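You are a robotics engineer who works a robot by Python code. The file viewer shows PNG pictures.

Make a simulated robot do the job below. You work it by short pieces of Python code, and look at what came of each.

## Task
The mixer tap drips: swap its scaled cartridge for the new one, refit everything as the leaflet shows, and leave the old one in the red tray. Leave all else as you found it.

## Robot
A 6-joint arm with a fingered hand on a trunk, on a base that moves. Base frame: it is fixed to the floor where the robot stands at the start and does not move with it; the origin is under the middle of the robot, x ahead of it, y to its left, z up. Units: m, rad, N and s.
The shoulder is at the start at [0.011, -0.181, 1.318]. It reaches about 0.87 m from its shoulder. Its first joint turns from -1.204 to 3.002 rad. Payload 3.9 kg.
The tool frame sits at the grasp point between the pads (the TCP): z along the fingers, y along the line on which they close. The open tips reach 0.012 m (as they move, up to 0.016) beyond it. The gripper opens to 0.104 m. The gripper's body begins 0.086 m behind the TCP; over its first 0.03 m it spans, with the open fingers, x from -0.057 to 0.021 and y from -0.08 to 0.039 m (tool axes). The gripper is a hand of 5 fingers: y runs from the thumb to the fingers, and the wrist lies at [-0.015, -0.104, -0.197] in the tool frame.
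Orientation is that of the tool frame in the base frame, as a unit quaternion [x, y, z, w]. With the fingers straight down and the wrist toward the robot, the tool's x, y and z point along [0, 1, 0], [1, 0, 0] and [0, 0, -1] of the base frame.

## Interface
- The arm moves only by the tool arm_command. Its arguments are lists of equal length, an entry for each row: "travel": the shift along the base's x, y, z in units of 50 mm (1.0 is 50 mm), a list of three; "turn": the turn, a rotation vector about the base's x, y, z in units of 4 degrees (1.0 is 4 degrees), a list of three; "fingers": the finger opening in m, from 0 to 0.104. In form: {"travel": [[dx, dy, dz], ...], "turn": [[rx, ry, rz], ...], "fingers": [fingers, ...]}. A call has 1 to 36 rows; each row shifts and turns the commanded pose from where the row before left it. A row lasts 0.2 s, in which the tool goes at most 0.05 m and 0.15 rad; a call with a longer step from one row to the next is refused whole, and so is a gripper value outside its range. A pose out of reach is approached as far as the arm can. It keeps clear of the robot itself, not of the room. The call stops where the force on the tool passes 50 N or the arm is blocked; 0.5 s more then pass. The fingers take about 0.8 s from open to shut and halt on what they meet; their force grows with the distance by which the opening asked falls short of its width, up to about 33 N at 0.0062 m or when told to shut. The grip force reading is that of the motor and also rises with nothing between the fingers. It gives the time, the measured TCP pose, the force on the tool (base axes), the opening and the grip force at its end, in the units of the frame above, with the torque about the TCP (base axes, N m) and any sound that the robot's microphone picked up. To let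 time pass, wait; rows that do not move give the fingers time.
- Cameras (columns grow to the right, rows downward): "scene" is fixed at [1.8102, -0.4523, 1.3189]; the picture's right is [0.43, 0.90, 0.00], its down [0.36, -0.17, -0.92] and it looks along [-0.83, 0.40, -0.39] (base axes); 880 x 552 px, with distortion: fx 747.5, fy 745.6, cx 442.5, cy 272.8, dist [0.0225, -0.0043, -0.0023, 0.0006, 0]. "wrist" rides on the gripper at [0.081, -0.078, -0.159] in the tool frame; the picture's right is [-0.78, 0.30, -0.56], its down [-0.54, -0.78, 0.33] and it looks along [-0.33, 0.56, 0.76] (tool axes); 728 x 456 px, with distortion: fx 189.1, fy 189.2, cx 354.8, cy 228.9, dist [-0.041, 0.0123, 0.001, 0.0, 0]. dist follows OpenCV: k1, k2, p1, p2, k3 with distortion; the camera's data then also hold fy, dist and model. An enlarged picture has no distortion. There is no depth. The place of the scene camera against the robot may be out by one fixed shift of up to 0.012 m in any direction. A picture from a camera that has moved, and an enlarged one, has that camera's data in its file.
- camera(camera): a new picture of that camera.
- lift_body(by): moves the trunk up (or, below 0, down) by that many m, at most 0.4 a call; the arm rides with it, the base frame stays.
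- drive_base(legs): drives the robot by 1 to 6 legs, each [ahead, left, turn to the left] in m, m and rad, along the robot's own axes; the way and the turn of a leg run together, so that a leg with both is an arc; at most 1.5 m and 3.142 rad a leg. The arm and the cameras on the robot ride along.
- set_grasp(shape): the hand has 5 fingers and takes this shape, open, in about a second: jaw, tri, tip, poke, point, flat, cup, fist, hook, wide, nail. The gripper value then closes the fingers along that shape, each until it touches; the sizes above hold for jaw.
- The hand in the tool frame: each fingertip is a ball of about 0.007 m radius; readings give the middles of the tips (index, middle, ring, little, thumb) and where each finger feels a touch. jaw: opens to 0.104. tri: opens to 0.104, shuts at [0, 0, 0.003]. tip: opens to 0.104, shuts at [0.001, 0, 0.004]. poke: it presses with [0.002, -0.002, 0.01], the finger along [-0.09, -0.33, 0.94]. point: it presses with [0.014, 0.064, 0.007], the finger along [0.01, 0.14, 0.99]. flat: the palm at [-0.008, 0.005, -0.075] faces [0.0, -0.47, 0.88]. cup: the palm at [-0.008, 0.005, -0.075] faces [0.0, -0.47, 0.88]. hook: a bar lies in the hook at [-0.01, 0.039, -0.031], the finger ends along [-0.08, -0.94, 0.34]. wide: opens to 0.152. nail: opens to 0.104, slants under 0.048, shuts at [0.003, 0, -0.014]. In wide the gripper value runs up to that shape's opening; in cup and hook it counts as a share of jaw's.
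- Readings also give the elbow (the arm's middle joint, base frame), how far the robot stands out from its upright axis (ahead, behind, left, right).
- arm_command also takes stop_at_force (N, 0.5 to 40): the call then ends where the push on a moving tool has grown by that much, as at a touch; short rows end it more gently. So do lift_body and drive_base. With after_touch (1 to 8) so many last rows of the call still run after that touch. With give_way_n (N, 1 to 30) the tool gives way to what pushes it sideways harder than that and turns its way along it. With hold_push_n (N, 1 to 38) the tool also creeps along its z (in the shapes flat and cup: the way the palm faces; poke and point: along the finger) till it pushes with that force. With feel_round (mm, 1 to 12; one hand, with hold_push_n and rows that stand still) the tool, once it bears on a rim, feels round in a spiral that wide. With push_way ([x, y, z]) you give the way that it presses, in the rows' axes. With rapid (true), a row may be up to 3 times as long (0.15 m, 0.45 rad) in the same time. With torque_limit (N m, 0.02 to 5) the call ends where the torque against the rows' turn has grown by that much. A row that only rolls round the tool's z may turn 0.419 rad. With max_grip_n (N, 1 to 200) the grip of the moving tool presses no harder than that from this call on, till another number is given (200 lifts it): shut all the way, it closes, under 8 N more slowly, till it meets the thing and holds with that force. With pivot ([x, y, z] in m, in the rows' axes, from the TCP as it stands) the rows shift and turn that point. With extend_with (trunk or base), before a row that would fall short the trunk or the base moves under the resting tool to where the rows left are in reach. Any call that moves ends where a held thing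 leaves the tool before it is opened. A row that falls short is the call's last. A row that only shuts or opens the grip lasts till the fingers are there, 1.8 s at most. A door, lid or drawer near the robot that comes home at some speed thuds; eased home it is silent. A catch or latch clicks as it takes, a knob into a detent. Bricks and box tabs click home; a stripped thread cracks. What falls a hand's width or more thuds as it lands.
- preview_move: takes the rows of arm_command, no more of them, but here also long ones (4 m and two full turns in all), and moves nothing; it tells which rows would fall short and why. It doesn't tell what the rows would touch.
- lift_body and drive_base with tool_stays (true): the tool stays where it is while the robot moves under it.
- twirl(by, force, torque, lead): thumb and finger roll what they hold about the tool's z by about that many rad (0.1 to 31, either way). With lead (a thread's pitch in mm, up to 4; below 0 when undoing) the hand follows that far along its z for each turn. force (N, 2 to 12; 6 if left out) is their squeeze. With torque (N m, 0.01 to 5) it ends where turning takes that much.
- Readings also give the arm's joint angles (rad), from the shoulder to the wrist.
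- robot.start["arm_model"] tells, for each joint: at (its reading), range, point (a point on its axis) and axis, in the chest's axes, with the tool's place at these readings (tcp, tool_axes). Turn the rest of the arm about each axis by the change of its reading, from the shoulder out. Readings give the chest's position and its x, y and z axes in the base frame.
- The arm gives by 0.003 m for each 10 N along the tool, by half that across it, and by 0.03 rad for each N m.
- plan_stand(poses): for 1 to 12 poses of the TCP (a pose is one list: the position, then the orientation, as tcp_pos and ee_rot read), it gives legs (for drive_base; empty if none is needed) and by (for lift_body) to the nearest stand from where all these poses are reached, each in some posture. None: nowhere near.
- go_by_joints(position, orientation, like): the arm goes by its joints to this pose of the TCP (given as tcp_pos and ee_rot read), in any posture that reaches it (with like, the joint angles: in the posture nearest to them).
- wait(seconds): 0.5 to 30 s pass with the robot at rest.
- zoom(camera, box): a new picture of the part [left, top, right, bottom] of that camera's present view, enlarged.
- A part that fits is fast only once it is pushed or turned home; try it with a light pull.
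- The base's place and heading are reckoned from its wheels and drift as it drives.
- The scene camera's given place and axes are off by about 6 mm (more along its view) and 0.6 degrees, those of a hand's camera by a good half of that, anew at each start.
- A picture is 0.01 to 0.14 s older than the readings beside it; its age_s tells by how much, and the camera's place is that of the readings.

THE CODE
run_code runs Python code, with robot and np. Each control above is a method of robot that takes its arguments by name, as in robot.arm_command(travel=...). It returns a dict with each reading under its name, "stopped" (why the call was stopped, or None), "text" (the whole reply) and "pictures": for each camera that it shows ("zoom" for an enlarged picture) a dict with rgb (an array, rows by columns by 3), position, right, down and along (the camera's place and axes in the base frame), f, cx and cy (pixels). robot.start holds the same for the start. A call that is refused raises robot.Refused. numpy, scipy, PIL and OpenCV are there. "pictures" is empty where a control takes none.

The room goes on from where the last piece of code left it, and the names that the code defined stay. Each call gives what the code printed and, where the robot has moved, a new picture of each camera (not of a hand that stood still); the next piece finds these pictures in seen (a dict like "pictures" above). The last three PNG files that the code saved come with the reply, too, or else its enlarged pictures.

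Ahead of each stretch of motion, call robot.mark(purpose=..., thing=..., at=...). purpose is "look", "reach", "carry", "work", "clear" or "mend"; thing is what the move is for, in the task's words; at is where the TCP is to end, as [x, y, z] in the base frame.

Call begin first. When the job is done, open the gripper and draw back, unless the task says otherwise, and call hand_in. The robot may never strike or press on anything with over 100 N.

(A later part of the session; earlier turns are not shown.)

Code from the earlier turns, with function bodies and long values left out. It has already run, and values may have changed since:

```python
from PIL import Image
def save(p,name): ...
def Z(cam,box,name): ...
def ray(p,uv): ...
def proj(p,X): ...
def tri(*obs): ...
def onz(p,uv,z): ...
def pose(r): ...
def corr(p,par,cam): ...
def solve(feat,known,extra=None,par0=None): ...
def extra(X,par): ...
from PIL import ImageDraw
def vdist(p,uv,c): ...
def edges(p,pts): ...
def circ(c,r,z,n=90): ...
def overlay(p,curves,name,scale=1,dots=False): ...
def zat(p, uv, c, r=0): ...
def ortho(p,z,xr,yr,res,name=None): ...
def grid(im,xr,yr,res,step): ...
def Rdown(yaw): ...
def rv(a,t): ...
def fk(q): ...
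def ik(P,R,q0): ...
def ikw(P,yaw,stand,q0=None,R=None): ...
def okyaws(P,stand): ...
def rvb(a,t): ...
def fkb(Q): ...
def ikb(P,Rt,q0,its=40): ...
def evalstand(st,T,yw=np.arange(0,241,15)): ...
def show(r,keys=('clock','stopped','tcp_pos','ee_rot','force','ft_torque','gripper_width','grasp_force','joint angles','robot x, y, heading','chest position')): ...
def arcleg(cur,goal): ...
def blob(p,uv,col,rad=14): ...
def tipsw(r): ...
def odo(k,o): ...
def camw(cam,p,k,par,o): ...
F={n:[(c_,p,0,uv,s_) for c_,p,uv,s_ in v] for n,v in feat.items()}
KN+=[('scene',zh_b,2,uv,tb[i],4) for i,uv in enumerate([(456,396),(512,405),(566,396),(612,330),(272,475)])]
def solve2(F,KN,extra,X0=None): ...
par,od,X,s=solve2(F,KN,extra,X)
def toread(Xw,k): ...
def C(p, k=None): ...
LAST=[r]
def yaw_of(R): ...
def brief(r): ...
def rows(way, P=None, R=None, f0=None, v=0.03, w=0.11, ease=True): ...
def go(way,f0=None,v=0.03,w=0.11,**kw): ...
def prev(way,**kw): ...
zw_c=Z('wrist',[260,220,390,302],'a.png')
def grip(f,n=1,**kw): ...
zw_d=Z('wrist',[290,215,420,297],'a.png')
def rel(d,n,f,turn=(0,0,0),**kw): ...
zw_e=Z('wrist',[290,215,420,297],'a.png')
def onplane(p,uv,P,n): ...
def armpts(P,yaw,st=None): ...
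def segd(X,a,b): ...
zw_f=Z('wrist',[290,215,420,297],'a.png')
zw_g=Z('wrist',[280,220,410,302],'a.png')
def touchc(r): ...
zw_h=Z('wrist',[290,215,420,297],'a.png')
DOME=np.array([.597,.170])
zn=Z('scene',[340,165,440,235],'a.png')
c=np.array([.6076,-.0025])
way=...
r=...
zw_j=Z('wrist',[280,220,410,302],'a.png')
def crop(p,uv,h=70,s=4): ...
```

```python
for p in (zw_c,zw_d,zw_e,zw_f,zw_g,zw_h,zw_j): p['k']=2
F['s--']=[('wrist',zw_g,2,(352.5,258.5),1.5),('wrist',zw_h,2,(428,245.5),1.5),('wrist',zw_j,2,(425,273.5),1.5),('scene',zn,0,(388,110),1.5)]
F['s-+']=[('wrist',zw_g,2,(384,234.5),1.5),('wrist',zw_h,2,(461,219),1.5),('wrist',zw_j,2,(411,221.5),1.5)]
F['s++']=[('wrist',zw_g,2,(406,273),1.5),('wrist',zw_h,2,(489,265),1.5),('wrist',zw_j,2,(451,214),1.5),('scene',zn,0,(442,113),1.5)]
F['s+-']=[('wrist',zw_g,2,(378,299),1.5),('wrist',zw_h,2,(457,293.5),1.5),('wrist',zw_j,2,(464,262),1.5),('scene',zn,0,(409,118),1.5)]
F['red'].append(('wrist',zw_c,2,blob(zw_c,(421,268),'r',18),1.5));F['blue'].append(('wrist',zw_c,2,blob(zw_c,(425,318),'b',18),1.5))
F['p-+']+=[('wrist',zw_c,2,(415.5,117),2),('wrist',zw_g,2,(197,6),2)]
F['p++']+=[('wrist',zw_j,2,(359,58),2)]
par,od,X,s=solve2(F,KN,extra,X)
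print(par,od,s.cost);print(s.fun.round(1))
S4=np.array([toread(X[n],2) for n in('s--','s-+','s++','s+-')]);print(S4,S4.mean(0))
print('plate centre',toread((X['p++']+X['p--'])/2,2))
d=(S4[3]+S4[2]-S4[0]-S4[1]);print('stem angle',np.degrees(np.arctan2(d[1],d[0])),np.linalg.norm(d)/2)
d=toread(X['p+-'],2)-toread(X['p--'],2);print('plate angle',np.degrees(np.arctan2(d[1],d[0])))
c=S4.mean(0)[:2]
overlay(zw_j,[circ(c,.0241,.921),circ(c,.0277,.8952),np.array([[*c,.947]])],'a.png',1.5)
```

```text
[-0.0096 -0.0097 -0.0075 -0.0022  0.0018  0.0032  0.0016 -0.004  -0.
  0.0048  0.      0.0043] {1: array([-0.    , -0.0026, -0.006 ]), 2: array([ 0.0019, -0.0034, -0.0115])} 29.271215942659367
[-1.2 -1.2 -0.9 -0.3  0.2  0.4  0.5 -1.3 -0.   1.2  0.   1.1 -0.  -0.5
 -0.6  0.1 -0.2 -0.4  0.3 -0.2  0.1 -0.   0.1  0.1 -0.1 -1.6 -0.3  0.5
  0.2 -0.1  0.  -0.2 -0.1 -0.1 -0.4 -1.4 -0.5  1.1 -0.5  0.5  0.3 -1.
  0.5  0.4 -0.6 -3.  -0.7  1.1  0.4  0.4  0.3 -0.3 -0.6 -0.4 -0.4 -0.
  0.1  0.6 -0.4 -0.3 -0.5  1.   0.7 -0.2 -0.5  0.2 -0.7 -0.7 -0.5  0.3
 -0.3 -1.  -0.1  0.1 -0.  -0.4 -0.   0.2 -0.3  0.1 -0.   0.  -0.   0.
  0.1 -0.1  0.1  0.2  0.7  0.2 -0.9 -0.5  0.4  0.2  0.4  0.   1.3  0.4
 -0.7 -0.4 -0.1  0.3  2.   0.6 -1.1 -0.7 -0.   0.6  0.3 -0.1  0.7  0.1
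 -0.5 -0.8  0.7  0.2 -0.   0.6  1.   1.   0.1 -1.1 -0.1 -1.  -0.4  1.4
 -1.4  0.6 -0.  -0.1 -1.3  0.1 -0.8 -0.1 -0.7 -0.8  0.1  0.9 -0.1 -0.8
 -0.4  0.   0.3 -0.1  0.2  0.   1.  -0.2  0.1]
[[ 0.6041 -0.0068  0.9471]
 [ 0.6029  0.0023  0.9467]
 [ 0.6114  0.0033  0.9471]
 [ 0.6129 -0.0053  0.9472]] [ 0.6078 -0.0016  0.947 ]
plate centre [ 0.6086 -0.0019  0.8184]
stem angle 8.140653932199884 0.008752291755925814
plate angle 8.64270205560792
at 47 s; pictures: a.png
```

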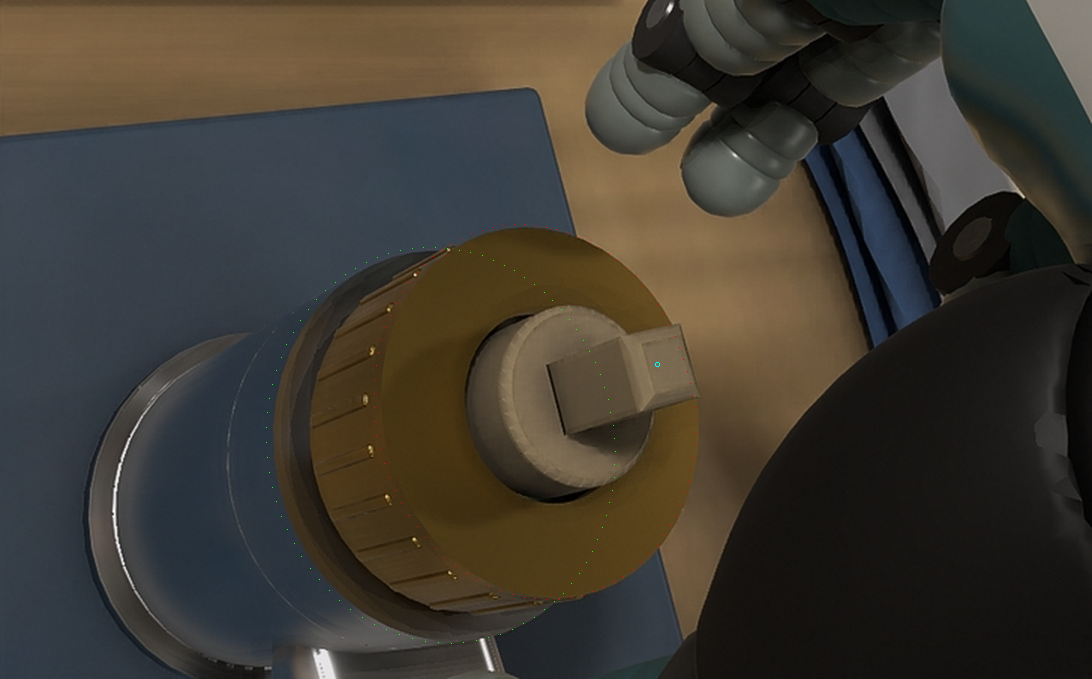

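```python
r=go([([*c,.9155],60,.066,.008),([*c,.9155],60,.057),([*c,.9155],60,0.0)],max_grip_n=200)
print(touchc(r))
N0=Z('scene',[340,165,440,235],'a.png')
robot.mark(purpose='work',thing='cartridge nut',at=[*c,0.916])
r=rel([0,0,0],8,0.0,turn=(0,0,16),torque_limit=0.35)
N1=Z('scene',[340,165,440,235],'b.png')
```

```text
t 49.5 stop None P [ 0.607  -0.0024  0.916 ] yaw 59.9 tilt [-0.008  0.   ] F [-0.8, -2.5, -0.1] T [-0.07, 0.01, 0.04] w 0.0359 g 32.8 q [0.276, 0.052, 0.0, 1.847, -0.56, -1.801, 0.991] chest z 1.2674
    mean force: [-0.79, -1.67, -0.05]
    touch: [[0.0086, 0.0228, 0.0039], [-0.0085, 0.0231, 0.0033], -, -, [-0.0002, -0.0229, 0.0027]]
    joints allow a turn about the tool's z of: [0.524, -2.793]
(array([-0.0003,  0.0008]), np.float64(0.023724274686992244), array([ 0.6077, -0.0019,  0.9127]))
t 51.5 stop None P [ 0.6072 -0.0025  0.9146] yaw 76.0 tilt [ 0.002 -0.   ] F [0.5, -2.0, 0.2] T [-0.07, 0.0, -0.05] w 0.0347 g 32.9 q [0.208, 0.113, 0.0, 1.951, -0.4, -1.717, 0.787] chest z 1.2674
    touch: [[0.008, 0.0231, 0.0043], [-0.0065, 0.0226, 0.0033], -, -, [0.0013, -0.023, 0.0029]]
    joints allow a turn about the tool's z of: [0.698, -2.618]
at 52 s; pictures: scene, wrist, a.png, b.png
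```

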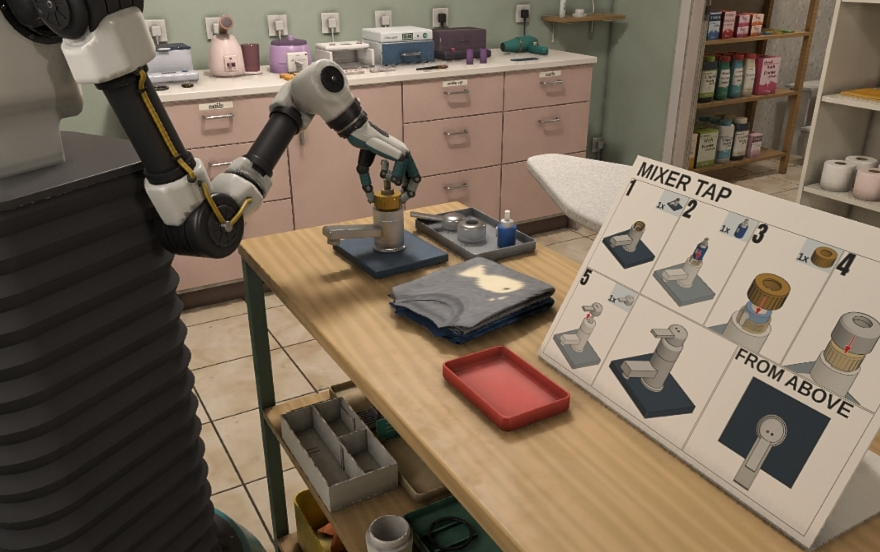

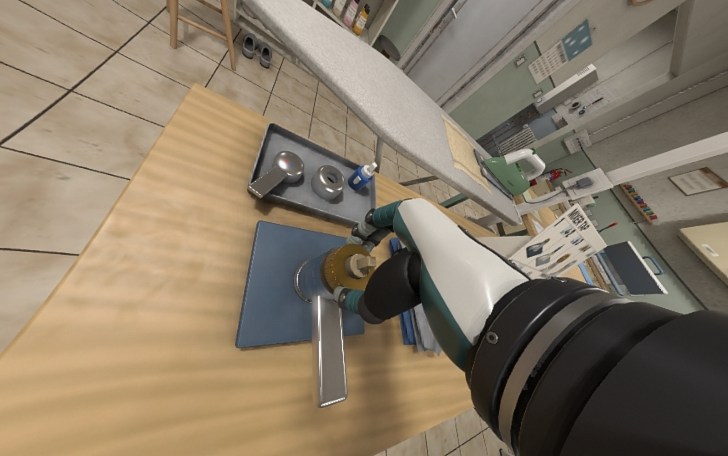

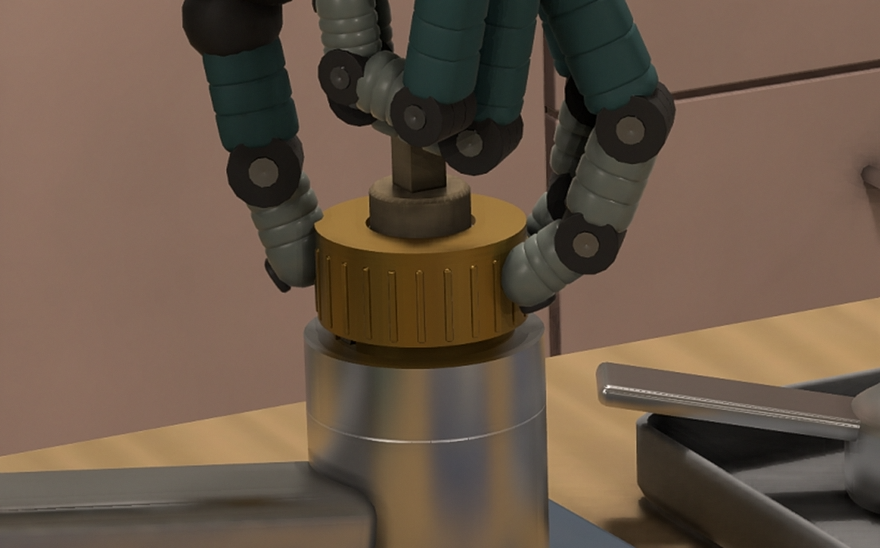

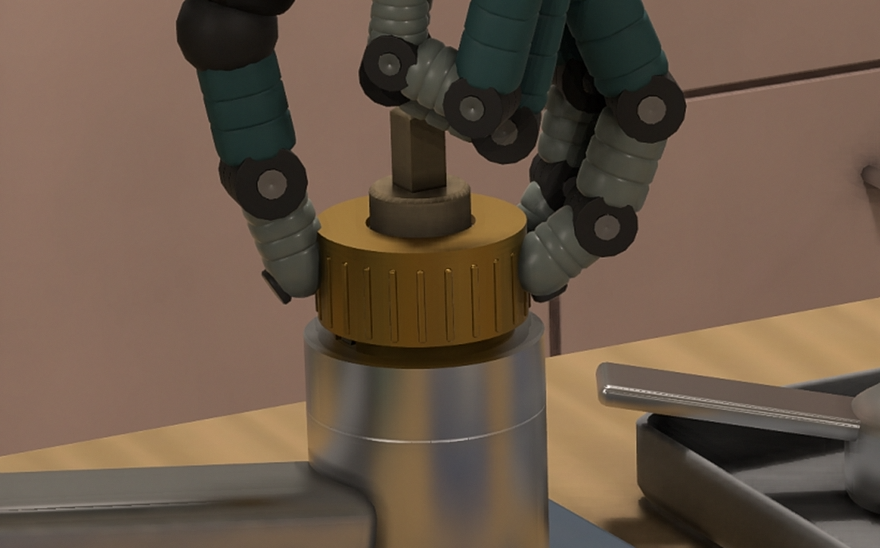

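```python
r=rel([0,0,.0015],20,0.0,turn=(0,0,134),torque_limit=0.6)
N2=Z('scene',[340,165,440,235],'b.png')
def nutz(p):
    im=np.asarray(p['rgb']).astype(float); out=[]
    b=(im[...,0]-im[...,2])/(im.sum(2)+1)
    return b
```

```text
t 55.9 stop None P [ 0.6074 -0.0026  0.9164] yaw 210.2 tilt [-0.004  0.   ] F [3.0, -2.9, -1.2] T [0.02, -0.05, -0.06] w 0.0345 g 33.3 q [0.377, 0.705, 0.0, 1.674, 1.374, -1.778, -1.126] chest z 1.268
    touch: [[0.0091, 0.0231, 0.0043], [-0.0068, 0.0224, 0.0023], -, -, [0.0023, -0.0235, 0.0038]]
    joints allow a turn about the tool's z of: [2.967, -0.175]
at 56 s; pictures: scene, wrist, b.png
```

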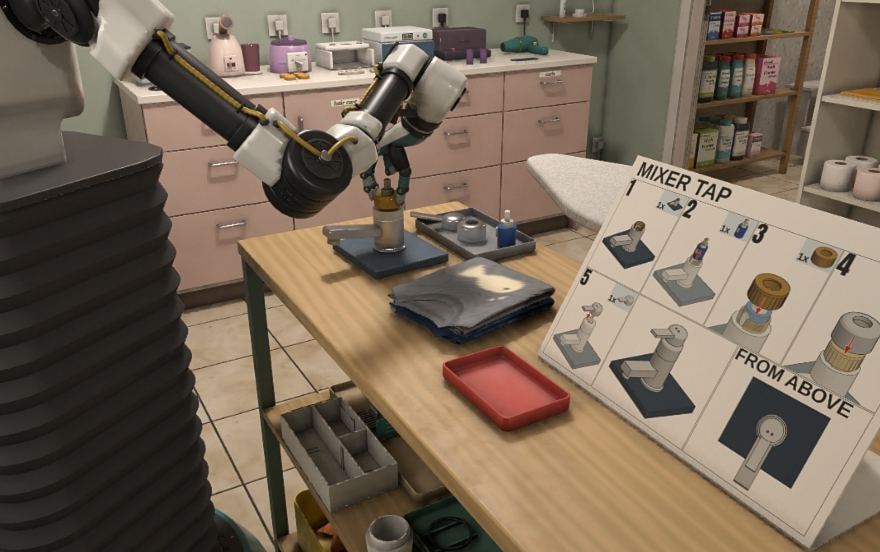

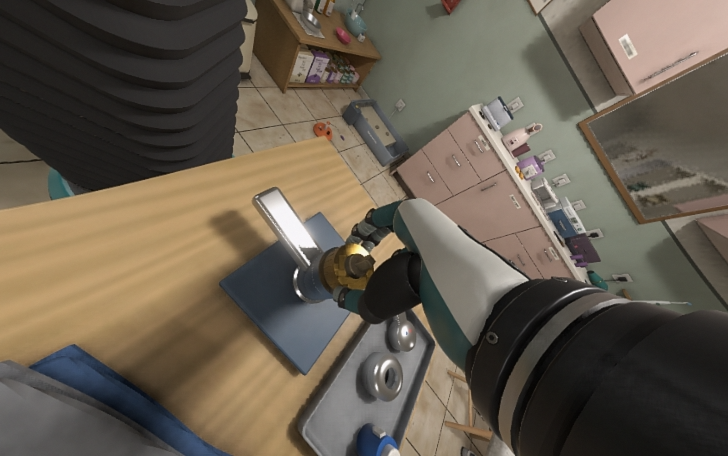

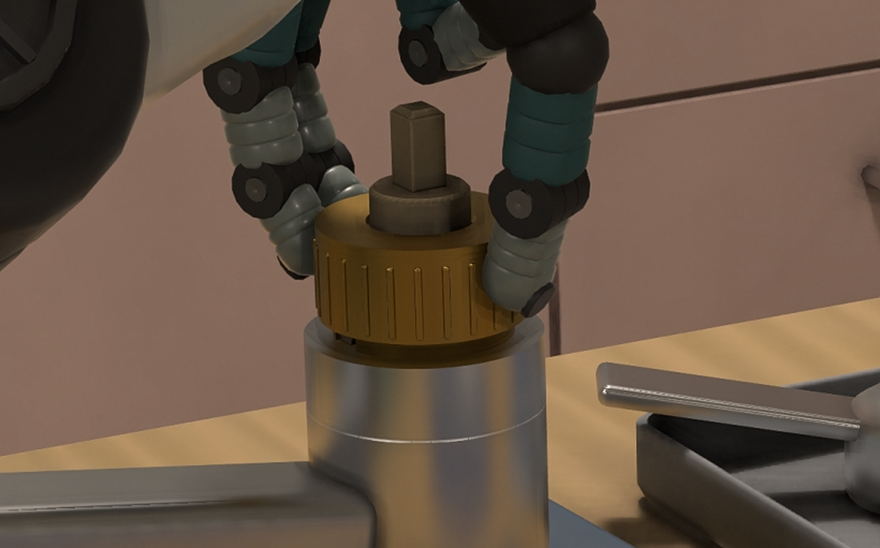

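```python
def nutedge(p,cols=(405,435),rows_=(150,365)):
    im=np.asarray(p['rgb']).astype(float)[:,cols[0]:cols[1]].mean(1)
    return im
def shift(pa,pb,cols=(380,460),rr=(325,356)):
    a=np.asarray(pa['rgb']).astype(float)[:,cols[0]:cols[1],0].mean(1)
    b=np.asarray(pb['rgb']).astype(float)[:,cols[0]:cols[1],0].mean(1)
    return a,b
def bottom(p):
    a=np.asarray(p['rgb']).astype(float)[:,405:440,0].mean(1); g=np.gradient(a)
    i=280+np.argmin(g[280:358]); w=np.clip(-g[i-2:i+3],0,None); v=(w*np.arange(i-2,i+3)).sum()/w.sum()
    return round(v,2), round(zat(C(p),(422,v),c,.024)[2],5)
print([bottom(p) for p in (zn,N0,N1,N2)])
def swing(yaw1,z,open_=.066,first=(.056,)):
    # open, roll back about the axis, settle on the axis and close
    P,R=pose(LAST[0]); a=np.radians(yaw1-yaw_of(R)); n=int(np.ceil(abs(a)/.27))
    tr=[[0,0,0]]*2;tu=[[0,0,0]]*2;fi=[open_-.006,open_]
    tr+=[[0,0,0]]*n;tu+=[[0,0,a/n/np.radians(4)]]*n;fi+=[open_]*n
    r=robot.arm_command(travel=tr,turn=tu,fingers=fi); brief(r)
    P,R=pose(r)
    return go([([*c,z],yaw1,.057),([*c,z],yaw1,0.0)])
TURNED=150.3
r=swing(60,.9163); y0=yaw_of(pose(r)[1]); print(touchc(r))
r=rel([0,0,.0025],21,0.0,turn=(0,0,150),torque_limit=0.6); TURNED+=yaw_of(pose(r)[1])-y0
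N3=Z('scene',[340,165,440,235],'b.png');print(TURNED,bottom(N3))
```

```text
[(np.float64(346.88), np.float64(0.89996)), (np.float64(346.88), np.float64(0.89996)), (np.float64(346.66), np.float64(0.90001)), (np.float64(344.45), np.float64(0.90053))]
t 60.4 stop None P [ 0.6075 -0.0023  0.9178] yaw 59.8 tilt [-0.002  0.007] F [-0.6, -0.3, 0.3] T [0.01, -0.05, -0.04] w 0.0648 g 0.0 q [0.276, 0.051, 0.0, 1.852, -0.571, -1.799, 0.988] chest z 1.2682
    joints allow a turn about the tool's z of: [0.349, -2.793]
t 62.5 stop None P [ 0.6084 -0.0011  0.9156] yaw 60.0 tilt [ 0.004 -0.007] F [0.3, 0.3, 0.1] T [0.01, 0.04, -0.01] w 0.0338 g 23.8 q [0.283, 0.056, 0.0, 1.841, -0.56, -1.81, 0.984] chest z 1.2676
    touch: [[0.0086, 0.0218, 0.0043], [-0.0076, 0.0199, 0.0028], -, -, [0.0013, -0.0255, 0.0029]]
    joints allow a turn about the tool's z of: [0.349, -2.793]
(array([ 0.0031, -0.0016]), np.float64(0.02400080348558043), array([ 0.6049, -0.0009,  0.9123]))
t 67.2 stop None P [ 0.6066 -0.0037  0.917 ] yaw 210.1 tilt [-0.011  0.004] F [-2.2, -1.4, -2.2] T [0.0, -0.01, 0.03] w 0.0317 g 33.2 q [0.368, 0.714, 0.0, 1.686, 1.384, -1.766, -1.124] chest z 1.2671
    touch: [[0.0093, 0.0209, 0.0038], [-0.0082, 0.02, 0.0035], -, -, [0.0008, -0.0258, 0.0028]]
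    joints allow a turn about the tool's z of: [3.142, -0.175]
300.4186367623506 (np.float64(341.42), np.float64(0.90123))
at 67 s; pictures: scene, wrist, b.png
```

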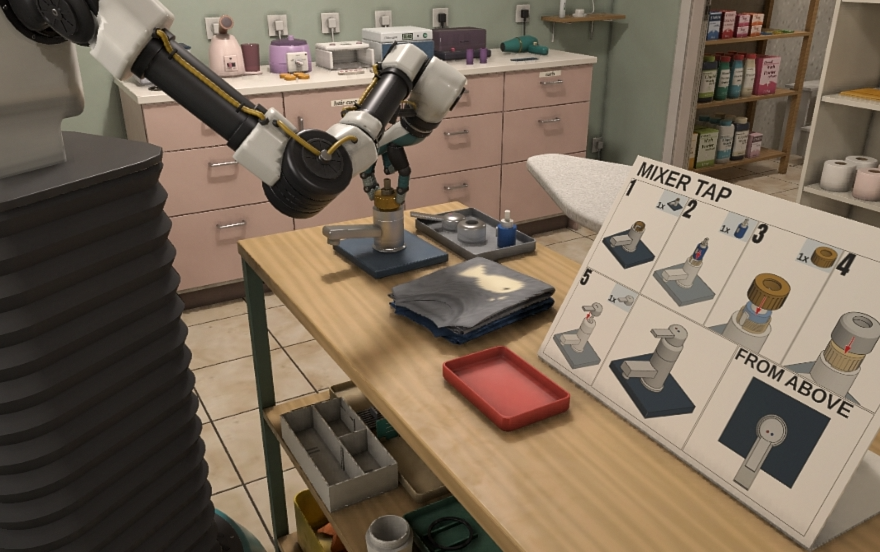

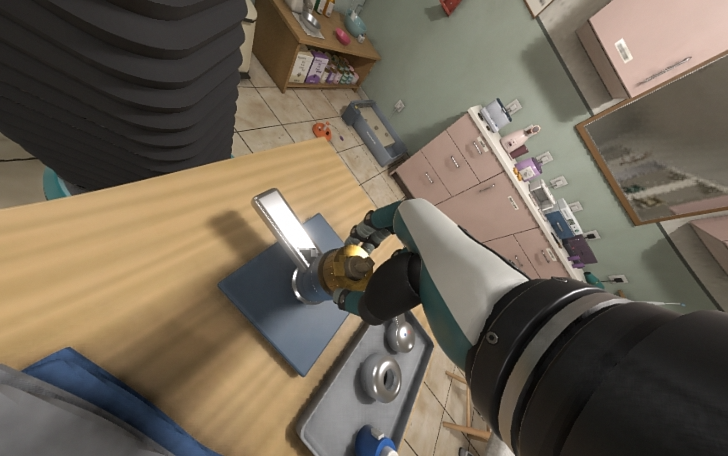

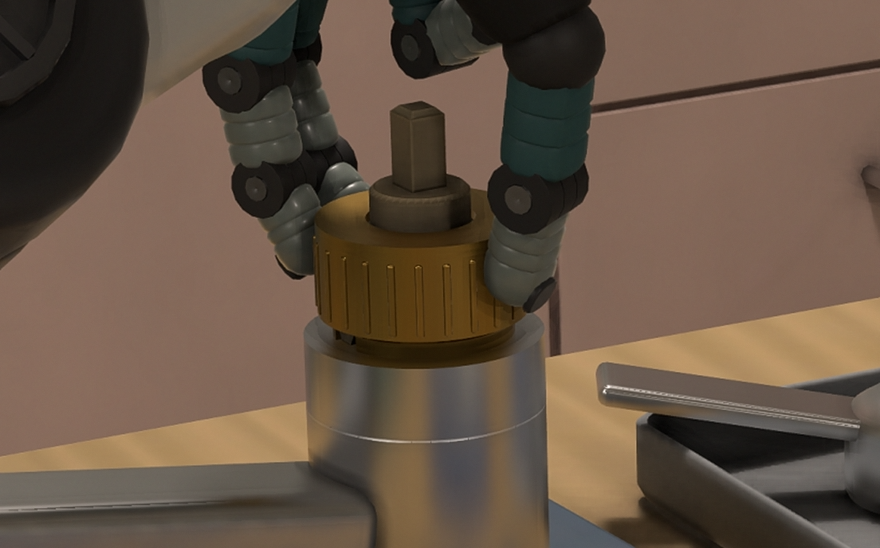

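```python
def swing(yaw1,dz,open_=.066,gain=0.4):
    # open, roll back about the axis (with a small centring shift while the fingers open), close
    P,R=pose(LAST[0]); a=np.radians(yaw1-yaw_of(R)); n=int(np.ceil(abs(a)/.27))
    sh=np.r_[(c-P[:2])*gain,dz]
    tr=[[0,0,0],list(sh/.05)];tu=[[0,0,0]]*2;fi=[open_-.006,open_]
    tr+=[[0,0,0]]*n;tu+=[[0,0,a/n/np.radians(4)]]*n;fi+=[open_]*n
    tr+=[[0,0,0]]*2;tu+=[[0,0,0]]*2;fi+=[.057,0.0]
    r=robot.arm_command(travel=tr,turn=tu,fingers=fi); brief(r); return r
zb=bottom(N3)[1]
for k in range(3):
    r=swing(60,-.0019 if k==0 else -.0024); y0=yaw_of(pose(r)[1])
    r=rel([0,0,.003],20,0.0,turn=(0,0,150),torque_limit=0.6); TURNED+=yaw_of(pose(r)[1])-y0
    N4=Z('scene',[340,165,440,235],'b.png');z_=bottom(N4)[1];print('>>',TURNED,z_,z_-zb)
    if z_-zb>.0011 or r['stopped'] or 'heard' in r['text']: zb=z_;break
    zb=z_
```

```text
t 72.4 stop None P [ 0.6085 -0.0024  0.9171] yaw 60.0 tilt [ 0.006 -0.008] F [-1.8, -5.2, 1.0] T [-0.09, 0.03, -0.02] w 0.0358 g 32.9 q [0.284, 0.054, 0.0, 1.84, -0.562, -1.812, 0.983] chest z 1.2682
    mean force: [-1.44, -5.01, 0.16]
    touch: [[0.0083, 0.0219, 0.0035], [-0.0071, 0.0227, 0.0029], -, -, [0.0011, -0.0227, 0.0031]]
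    joints allow a turn about the tool's z of: [0.349, -2.793]
t 76.8 stop None P [ 0.6075 -0.0001  0.9172] yaw 210.0 tilt [-0.004  0.   ] F [2.6, -2.9, -0.7] T [0.06, -0.03, -0.04] w 0.0353 g 33.4 q [0.379, 0.71, 0.0, 1.674, 1.377, -1.777, -1.126] chest z 1.268
    touch: [[0.0078, 0.024, 0.0036], [-0.0067, 0.0225, 0.0034], -, -, [0.0023, -0.0215, 0.0039]]
    joints allow a turn about the tool's z of: [3.142, -0.175]
>> 450.4362617743059 0.90188 0.0006500000000000394
t 82.4 stop None P [ 0.6069 -0.002   0.916 ] yaw 60.2 tilt [ 0.    -0.006] F [-1.0, -4.5, 0.3] T [-0.08, 0.01, 0.04] w 0.0365 g 32.8 q [0.279, 0.056, 0.0, 1.845, -0.555, -1.806, 0.983] chest z 1.2673
    mean force: [-1.61, -4.27, 0.56]
    touch: [[0.008, 0.0227, 0.0033], [-0.0077, 0.0223, 0.0027], -, -, [0.0011, -0.0227, 0.0029]]
    joints allow a turn about the tool's z of: [0.349, -2.793]
t 86.8 stop None P [ 0.6085 -0.0006  0.9165] yaw 209.6 tilt [0.002 0.003] F [1.4, -2.6, -0.9] T [0.02, 0.0, 0.0] w 0.0351 g 33.5 q [0.374, 0.71, 0.0, 1.681, 1.374, -1.775, -1.115] chest z 1.2674
    touch: [[0.0084, 0.0229, 0.0044], [-0.0082, 0.0229, 0.0024], -, -, [0.0011, -0.0228, 0.0025]]
    joints allow a turn about the tool's z of: [3.142, -0.175]
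>> 599.8190953643307 0.90252 0.0006399999999999739
t 92.1 stop None P [ 0.6086 -0.0013  0.9153] yaw 60.3 tilt [ 0.006 -0.008] F [0.4, 0.9, 1.1] T [-0.03, 0.02, -0.03] w 0.0348 g 22.8 q [0.281, 0.054, 0.0, 1.843, -0.559, -1.806, 0.976] chest z 1.2667
    mean force: [0.58, 0.29, 0.03]
    touch: [[0.0083, 0.0219, 0.0032], [-0.0084, 0.0209, 0.0039], -, -, [-0.0002, -0.024, 0.0032]]
    joints allow a turn about the tool's z of: [0.524, -2.793]
t 96.7 stop None P [ 0.6055 -0.0022  0.9167] yaw 210.3 tilt [-0.004  0.005] F [-1.2, -2.9, 0.5] T [-0.02, 0.01, -0.02] w 0.0329 g 33.0 q [0.374, 0.709, 0.0, 1.681, 1.375, -1.775, -1.131] chest z 1.2678
    touch: [[0.0084, 0.0217, 0.0038], [-0.007, 0.0227, 0.0043], -, -, [-0.0012, -0.0234, 0.003]]
    joints allow a turn about the tool's z of: [3.142, -0.175]
>> 749.7308890015978 0.9007 -0.0018200000000000438
at 97 s; pictures: scene, wrist, b.png
```

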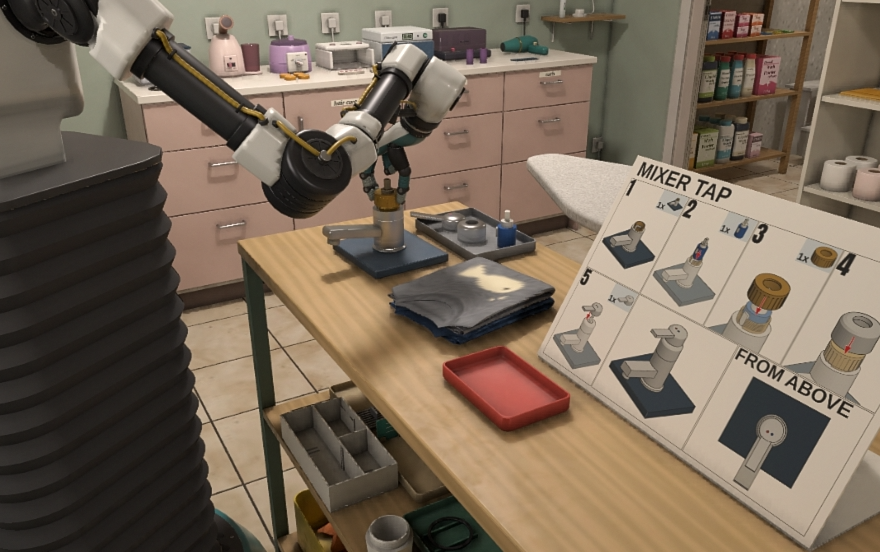

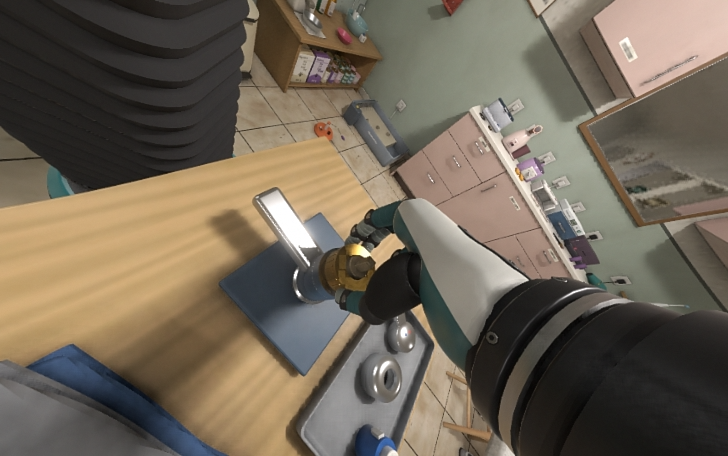

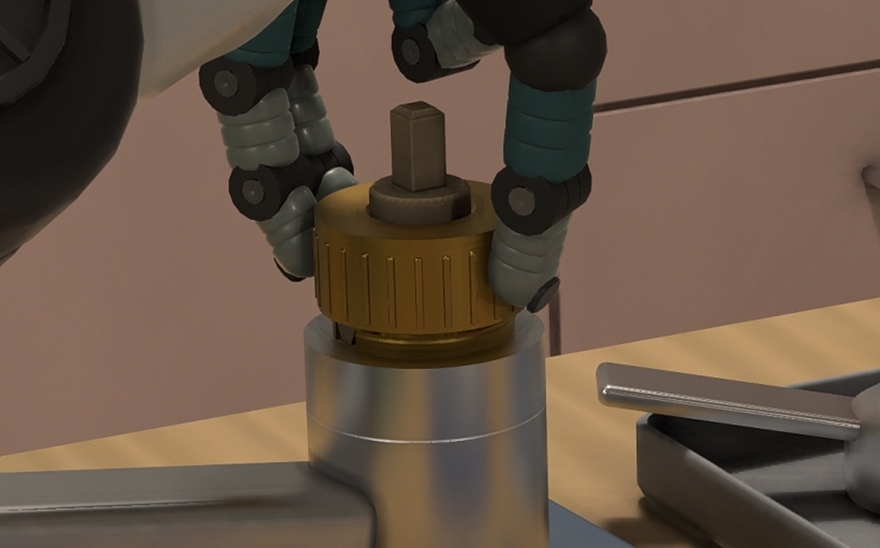

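```python
def top(p):
    a=np.asarray(p['rgb']).astype(float)[:,428:440,0].mean(1); return a
r=rel([0,0,.008],4,0.0,stop_at_force=5)
N5=Z('scene',[340,165,440,235],'b.png')
```

```text
t 97.8 stop stopped in row 3: the force on the tool changed by as much as was asked; the commanded pose now lies on the row's line, as far along as the tool got P [ 0.6055 -0.0022  0.917 ] yaw 210.7 tilt [-0.006  0.001] F [-1.1, -1.0, 0.0] T [-0.02, 0.02, 0.05] w 0.0322 g 33.3 q [0.375, 0.707, 0.0, 1.677, 1.379, -1.78, -1.133] chest z 1.2681
    touch: [[0.0094, 0.0218, 0.0044], [-0.0073, 0.0224, 0.0041], -, -, [0.0004, -0.0237, 0.0029]]
    joints allow a turn about the tool's z of: [3.142, -0.175]
    stopped in row 3: the force on the tool changed by as much as was asked; the commanded pose now lies on the row's line, as far along as the tool got
at 98 s; pictures: scene, wrist, b.png
```

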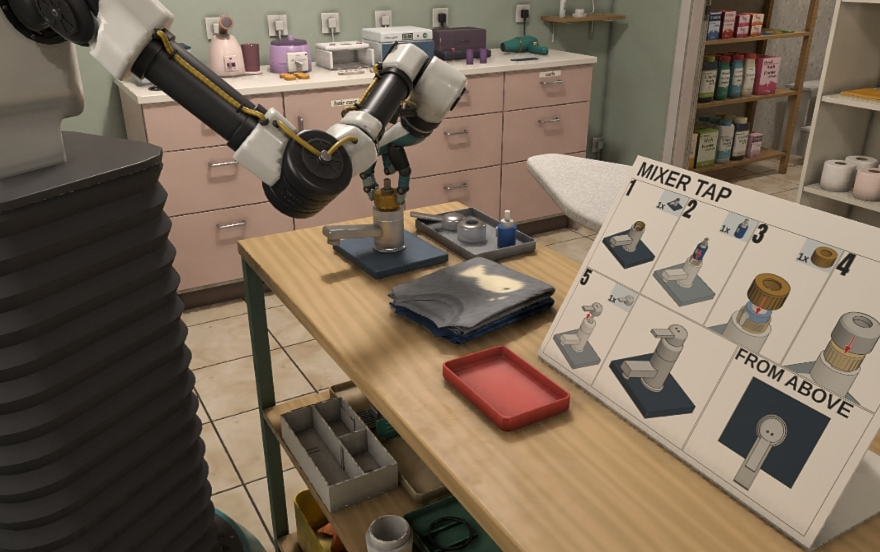

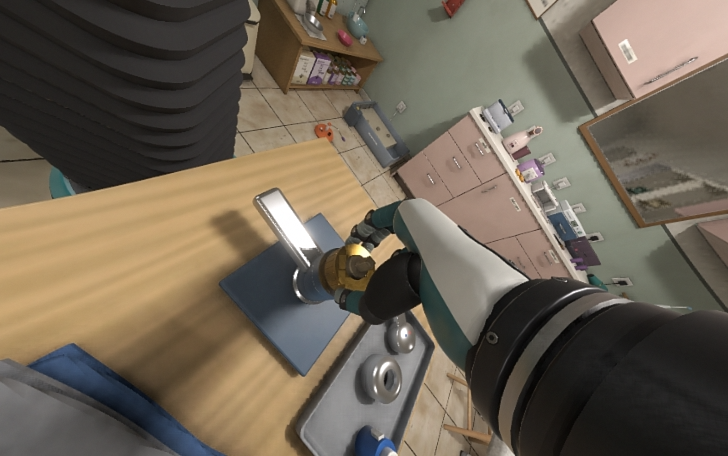

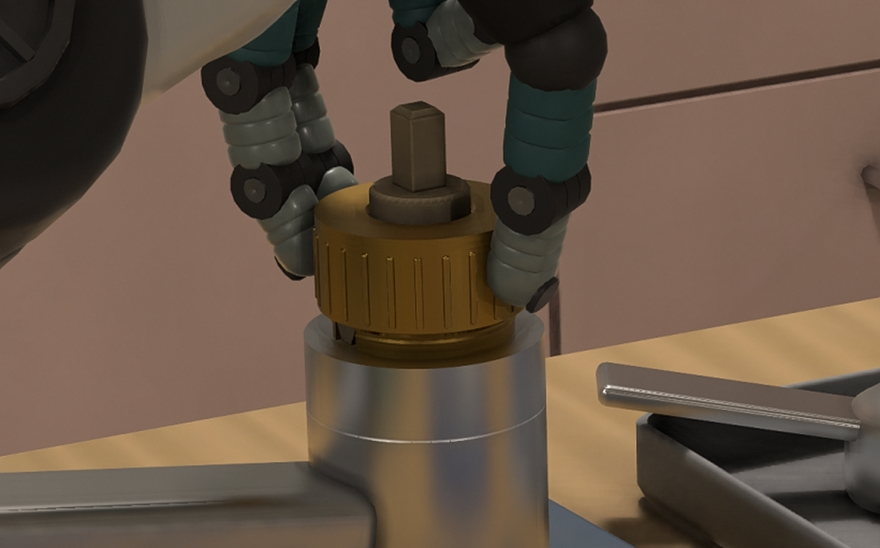

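```python
def prof(p): return np.gradient(np.asarray(p['rgb']).astype(float)[:,385:455,0].mean(1))
def holeedge(p):
    # front edge of the nut's hole: brown collar above, brass below
    im=np.asarray(p['rgb']).astype(float)[:,412:430].mean(1); b=(im[:,0]-im[:,2])/im.sum(1); g=np.gradient(b)
    i=150+np.argmax(g[150:245]); w=np.clip(g[i-2:i+3],0,None); v=(w*np.arange(i-2,i+3)).sum()/w.sum()
    return float(zat(C(p),(421,v),c,.012)[2])
print([round(holeedge(p),4) for p in (zn,N1,N2,N3,N4,N5)])
zb=holeedge(N5); zn0=holeedge(zn)
def stroke():
    global TURNED
    P,R=pose(LAST[0]); zt_=.9155+(zb-zn0)
    r=swing(60,zt_-P[2]); y0=yaw_of(pose(r)[1])
    n=19
    r=robot.arm_command(travel=[[0,0,.0015/n/.05]]*n+[[0,0,.0025/.05]],turn=[[0,0,150/n/4]]*n+[[0,0,0]],fingers=[0.0]*(n+1),torque_limit=0.6); brief(r)
    TURNED+=yaw_of(pose(r)[1])-y0
    return r
for k in range(3):
    r=stroke()
    N6=Z('scene',[340,165,440,235],'b.png');z_=holeedge(N6);print('>>',TURNED,z_-zn0,z_-zb)
    d=z_-zb; zb=z_
    if abs(d-.00063)>.0005 or r['stopped'] or 'heard' in r['text']: break
```

```text
[0.9216, 0.9217, 0.9222, 0.9228, 0.9247, 0.9247]
t 102.8 stop None P [0.6076 0.     0.919 ] yaw 59.7 tilt [ 0.003 -0.003] F [1.1, 0.0, -0.3] T [0.05, 0.01, 0.0] w 0.0391 g 33.0 q [0.286, 0.056, 0.0, 1.847, -0.564, -1.815, 0.981] chest z 1.2683
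    mean force: [0.09, 0.25, 0.19]
    touch: [[0.0083, 0.0202, 0.0041], [-0.0072, 0.0191, 0.0038], -, -, [-0.0001, -0.026, 0.0026]]
    joints allow a turn about the tool's z of: [0.349, -2.793]
t 107.2 stop None P [ 0.6069 -0.003   0.9213] yaw 209.7 tilt [-0.004  0.   ] F [-2.4, -4.4, -3.0] T [-0.07, 0.05, -0.06] w 0.0314 g 32.9 q [0.374, 0.717, 0.0, 1.691, 1.386, -1.773, -1.108] chest z 1.2684
    touch: [[0.0091, 0.0206, 0.004], [-0.0089, 0.0198, 0.0043], -, -, [-0.0013, -0.0246, 0.0023]]
    joints allow a turn about the tool's z of: [2.967, -0.175]
>> 899.7430128180323 0.00372440965801768 0.0006196323338740761
t 113.0 stop None P [ 0.6082 -0.0026  0.9207] yaw 59.9 tilt [-0.001 -0.01 ] F [-3.1, -4.2, -0.2] T [-0.01, 0.01, 0.03] w 0.0352 g 33.1 q [0.291, 0.061, 0.0, 1.852, -0.553, -1.827, 0.974] chest z 1.268
    mean force: [-2.02, -4.31, 0.2]
    touch: [[0.0078, 0.0218, 0.004], [-0.0079, 0.0217, 0.0019], -, -, [-0.0001, -0.0231, 0.0027]]
    joints allow a turn about the tool's z of: [0.349, -2.793]
t 117.3 stop None P [ 0.6093 -0.0018  0.9237] yaw 209.6 tilt [-0.003  0.006] F [-2.5, -1.9, -5.2] T [-0.04, 0.04, -0.02] w 0.0347 g 33.2 q [0.374, 0.726, 0.0, 1.693, 1.391, -1.77, -1.108] chest z 1.2669
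    touch: [[0.0079, 0.0244, 0.004], [-0.0081, 0.0222, 0.0032], -, -, [-0.0001, -0.0216, 0.0023]]
    joints allow a turn about the tool's z of: [2.967, -0.175]
>> 1049.4587071795029 0.0043506773113531905 0.0006262676533355105
t 123.1 stop None P [ 0.6089 -0.0012  0.9225] yaw 60.2 tilt [ 0.005 -0.003] F [0.1, 1.0, -1.1] T [-0.01, 0.0, 0.01] w 0.0353 g 22.8 q [0.29, 0.058, 0.0, 1.85, -0.564, -1.817, 0.969] chest z 1.2676
    mean force: [0.61, 0.44, 0.03]
    touch: [[0.0088, 0.0205, 0.0037], [-0.0077, 0.0192, 0.0035], -, -, [0.0, -0.0257, 0.0029]]
    joints allow a turn about the tool's z of: [0.349, -2.793]
t 127.5 stop None P [ 0.6071 -0.003   0.9263] yaw 210.2 tilt [-0.008  0.002] F [-3.5, -4.0, -2.4] T [-0.06, 0.02, 0.02] w 0.033 g 33.1 q [0.38, 0.723, 0.0, 1.691, 1.398, -1.78, -1.11] chest z 1.2676
    touch: [[0.007, 0.0206, 0.0036], [-0.0088, 0.0197, 0.0045], -, -, [-0.0011, -0.0248, 0.0022]]
    joints allow a turn about the tool's z of: [2.967, -0.175]
>> 1199.4111510360156 0.007799268418272387 0.0034485911069191966
at 128 s; pictures: scene, wrist, b.png
```

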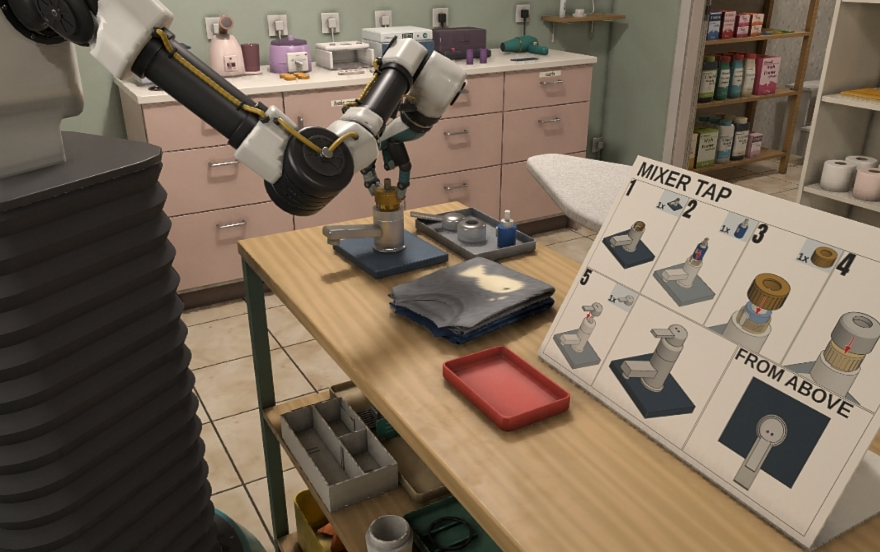

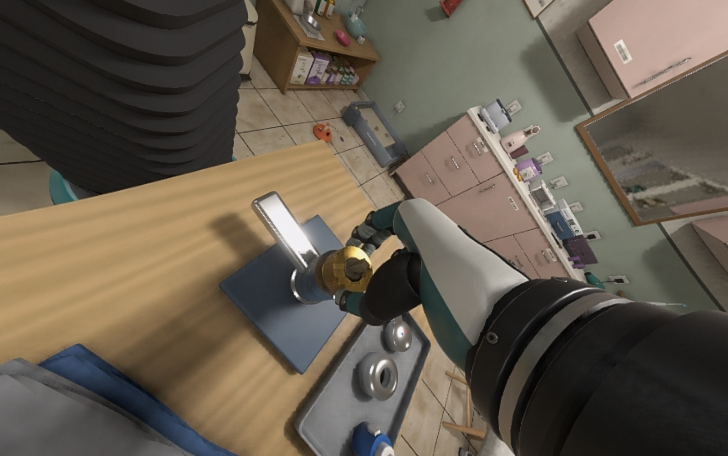

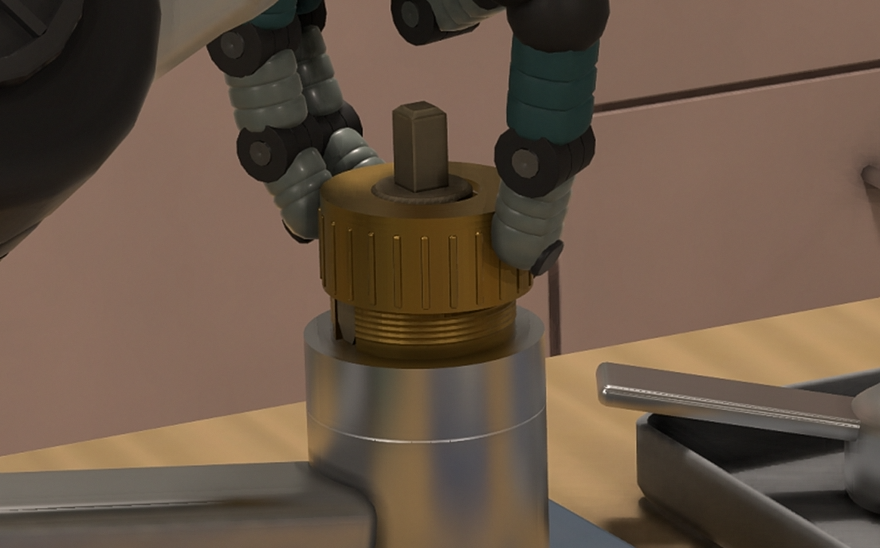

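```python
G_nut=LAST[0]
NUT=np.array([.654,.051])
robot.mark(purpose='carry',thing='cartridge nut',at=[*NUT,0.837])
r=robot.arm_command(travel=[[-.0008/.05,-.0008/.05,.003/.05]]+[[0,0,.005/.05]]*5,turn=[[0,0,0]]*6,fingers=[0.0]*6,stop_at_force=12,max_grip_n=22); brief(r)
N7=Z('scene',[340,155,440,225],'a.png')
```

```text
t 129.3 stop None P [ 0.6078 -0.0005  0.9542] yaw 209.7 tilt [-0.     0.007] F [-0.3, -1.2, -1.5] T [-0.02, -0.02, 0.02] w 0.038 g 15.1 q [0.417, 0.752, 0.0, 1.728, 1.435, -1.81, -1.045] chest z 1.2684
    touch: [[0.0079, 0.0189, 0.0035], [-0.0064, 0.0197, 0.003], -, -, [-0.0001, -0.0256, 0.0032]]
    joints allow a turn about the tool's z of: [2.967, -0.175]
at 129 s; pictures: scene, wrist, a.png
```

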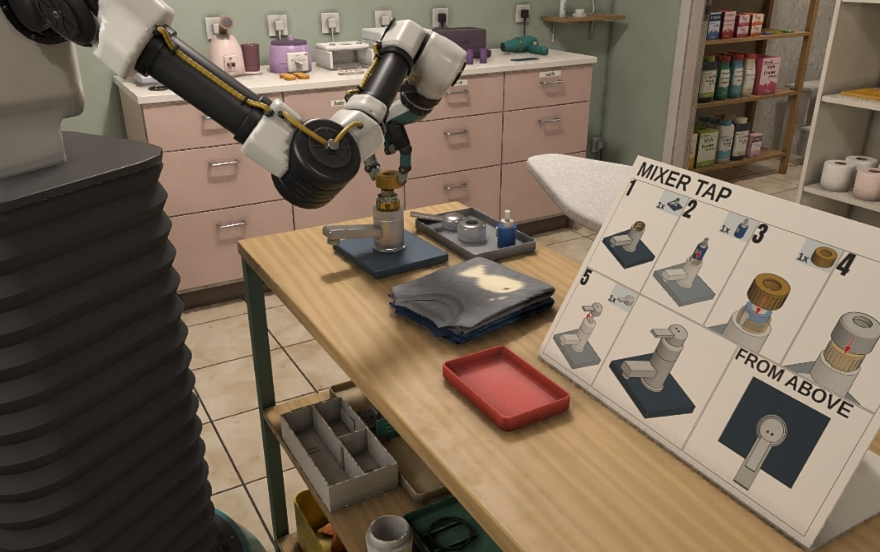

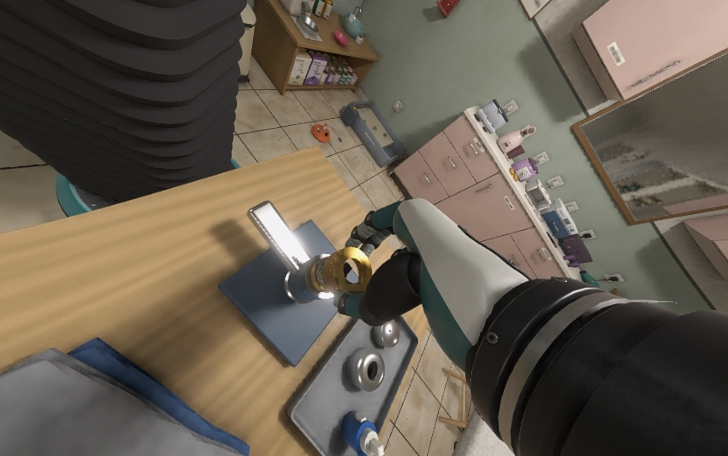

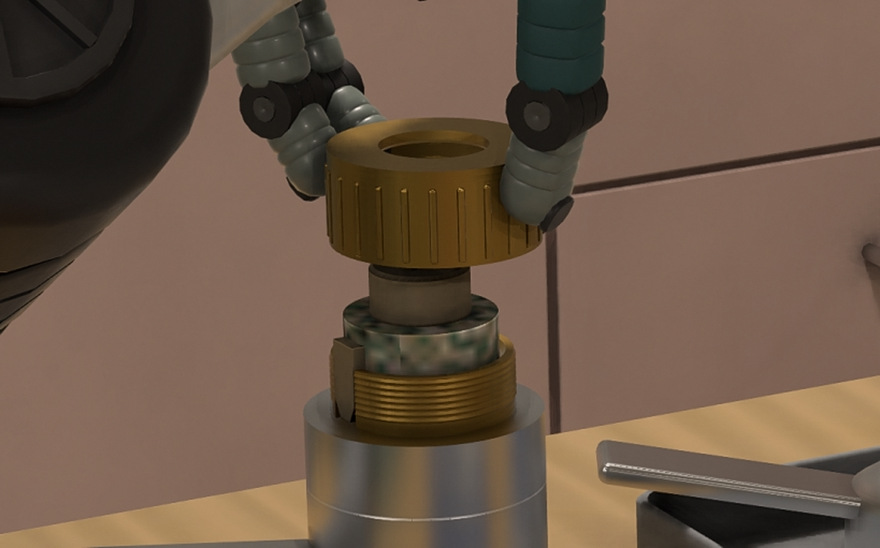

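```python
NUT=np.array([.652,.053])
r=go([([.6078,-.001,.978],205,0,.012),([.63,.028,.98],180,0),([.65,.052,.95],152,0),([*NUT,.90],140,0),([*NUT,.848],140,0,.018)],v=.028,w=.13)
r=rel([0,0,-.02],8,0.0,stop_at_force=4)
G_nut_set=r
za=Z('scene',[340,165,480,285],'b.png')
N8=Z('scene',[340,165,440,235],'a.png')
```

```text
t 133.0 stop None P [0.6531 0.0512 0.8481] yaw 140.3 tilt [-0.001  0.002] F [0.6, -0.1, 0.1] T [0.03, 0.0, 0.06] w 0.038 g 15.6 q [-0.007, 0.756, 0.0, 1.806, 0.782, -1.068, -0.033] chest z 1.2683
    touch: [[0.0086, 0.0185, 0.0043], [-0.007, 0.019, 0.0039], -, -, [0.0, -0.0257, 0.002]]
    joints allow a turn about the tool's z of: [2.269, -1.571]
t 134.9 stop stopped in row 7: the force on the tool changed by as much as was asked; the commanded pose now lies on the row's line, as far along as the tool got P [0.6533 0.0515 0.8368] yaw 140.3 tilt [-0.001  0.002] F [-0.4, 0.1, 0.0] T [0.01, 0.01, 0.0] w 0.0367 g 20.0 q [-0.002, 0.728, 0.0, 1.778, 0.768, -1.056, -0.059] chest z 1.2683
    touch: [[0.0085, 0.0185, 0.0033], [-0.0073, 0.02, 0.0041], -, -, [-0.0001, -0.026, 0.0023]]
    joints allow a turn about the tool's z of: [2.443, -1.571]
    stopped in row 7: the force on the tool changed by as much as was asked; the commanded pose now lies on the row's line, as far along as the tool got
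at 135 s; pictures: scene, wrist, b.png, a.png
```

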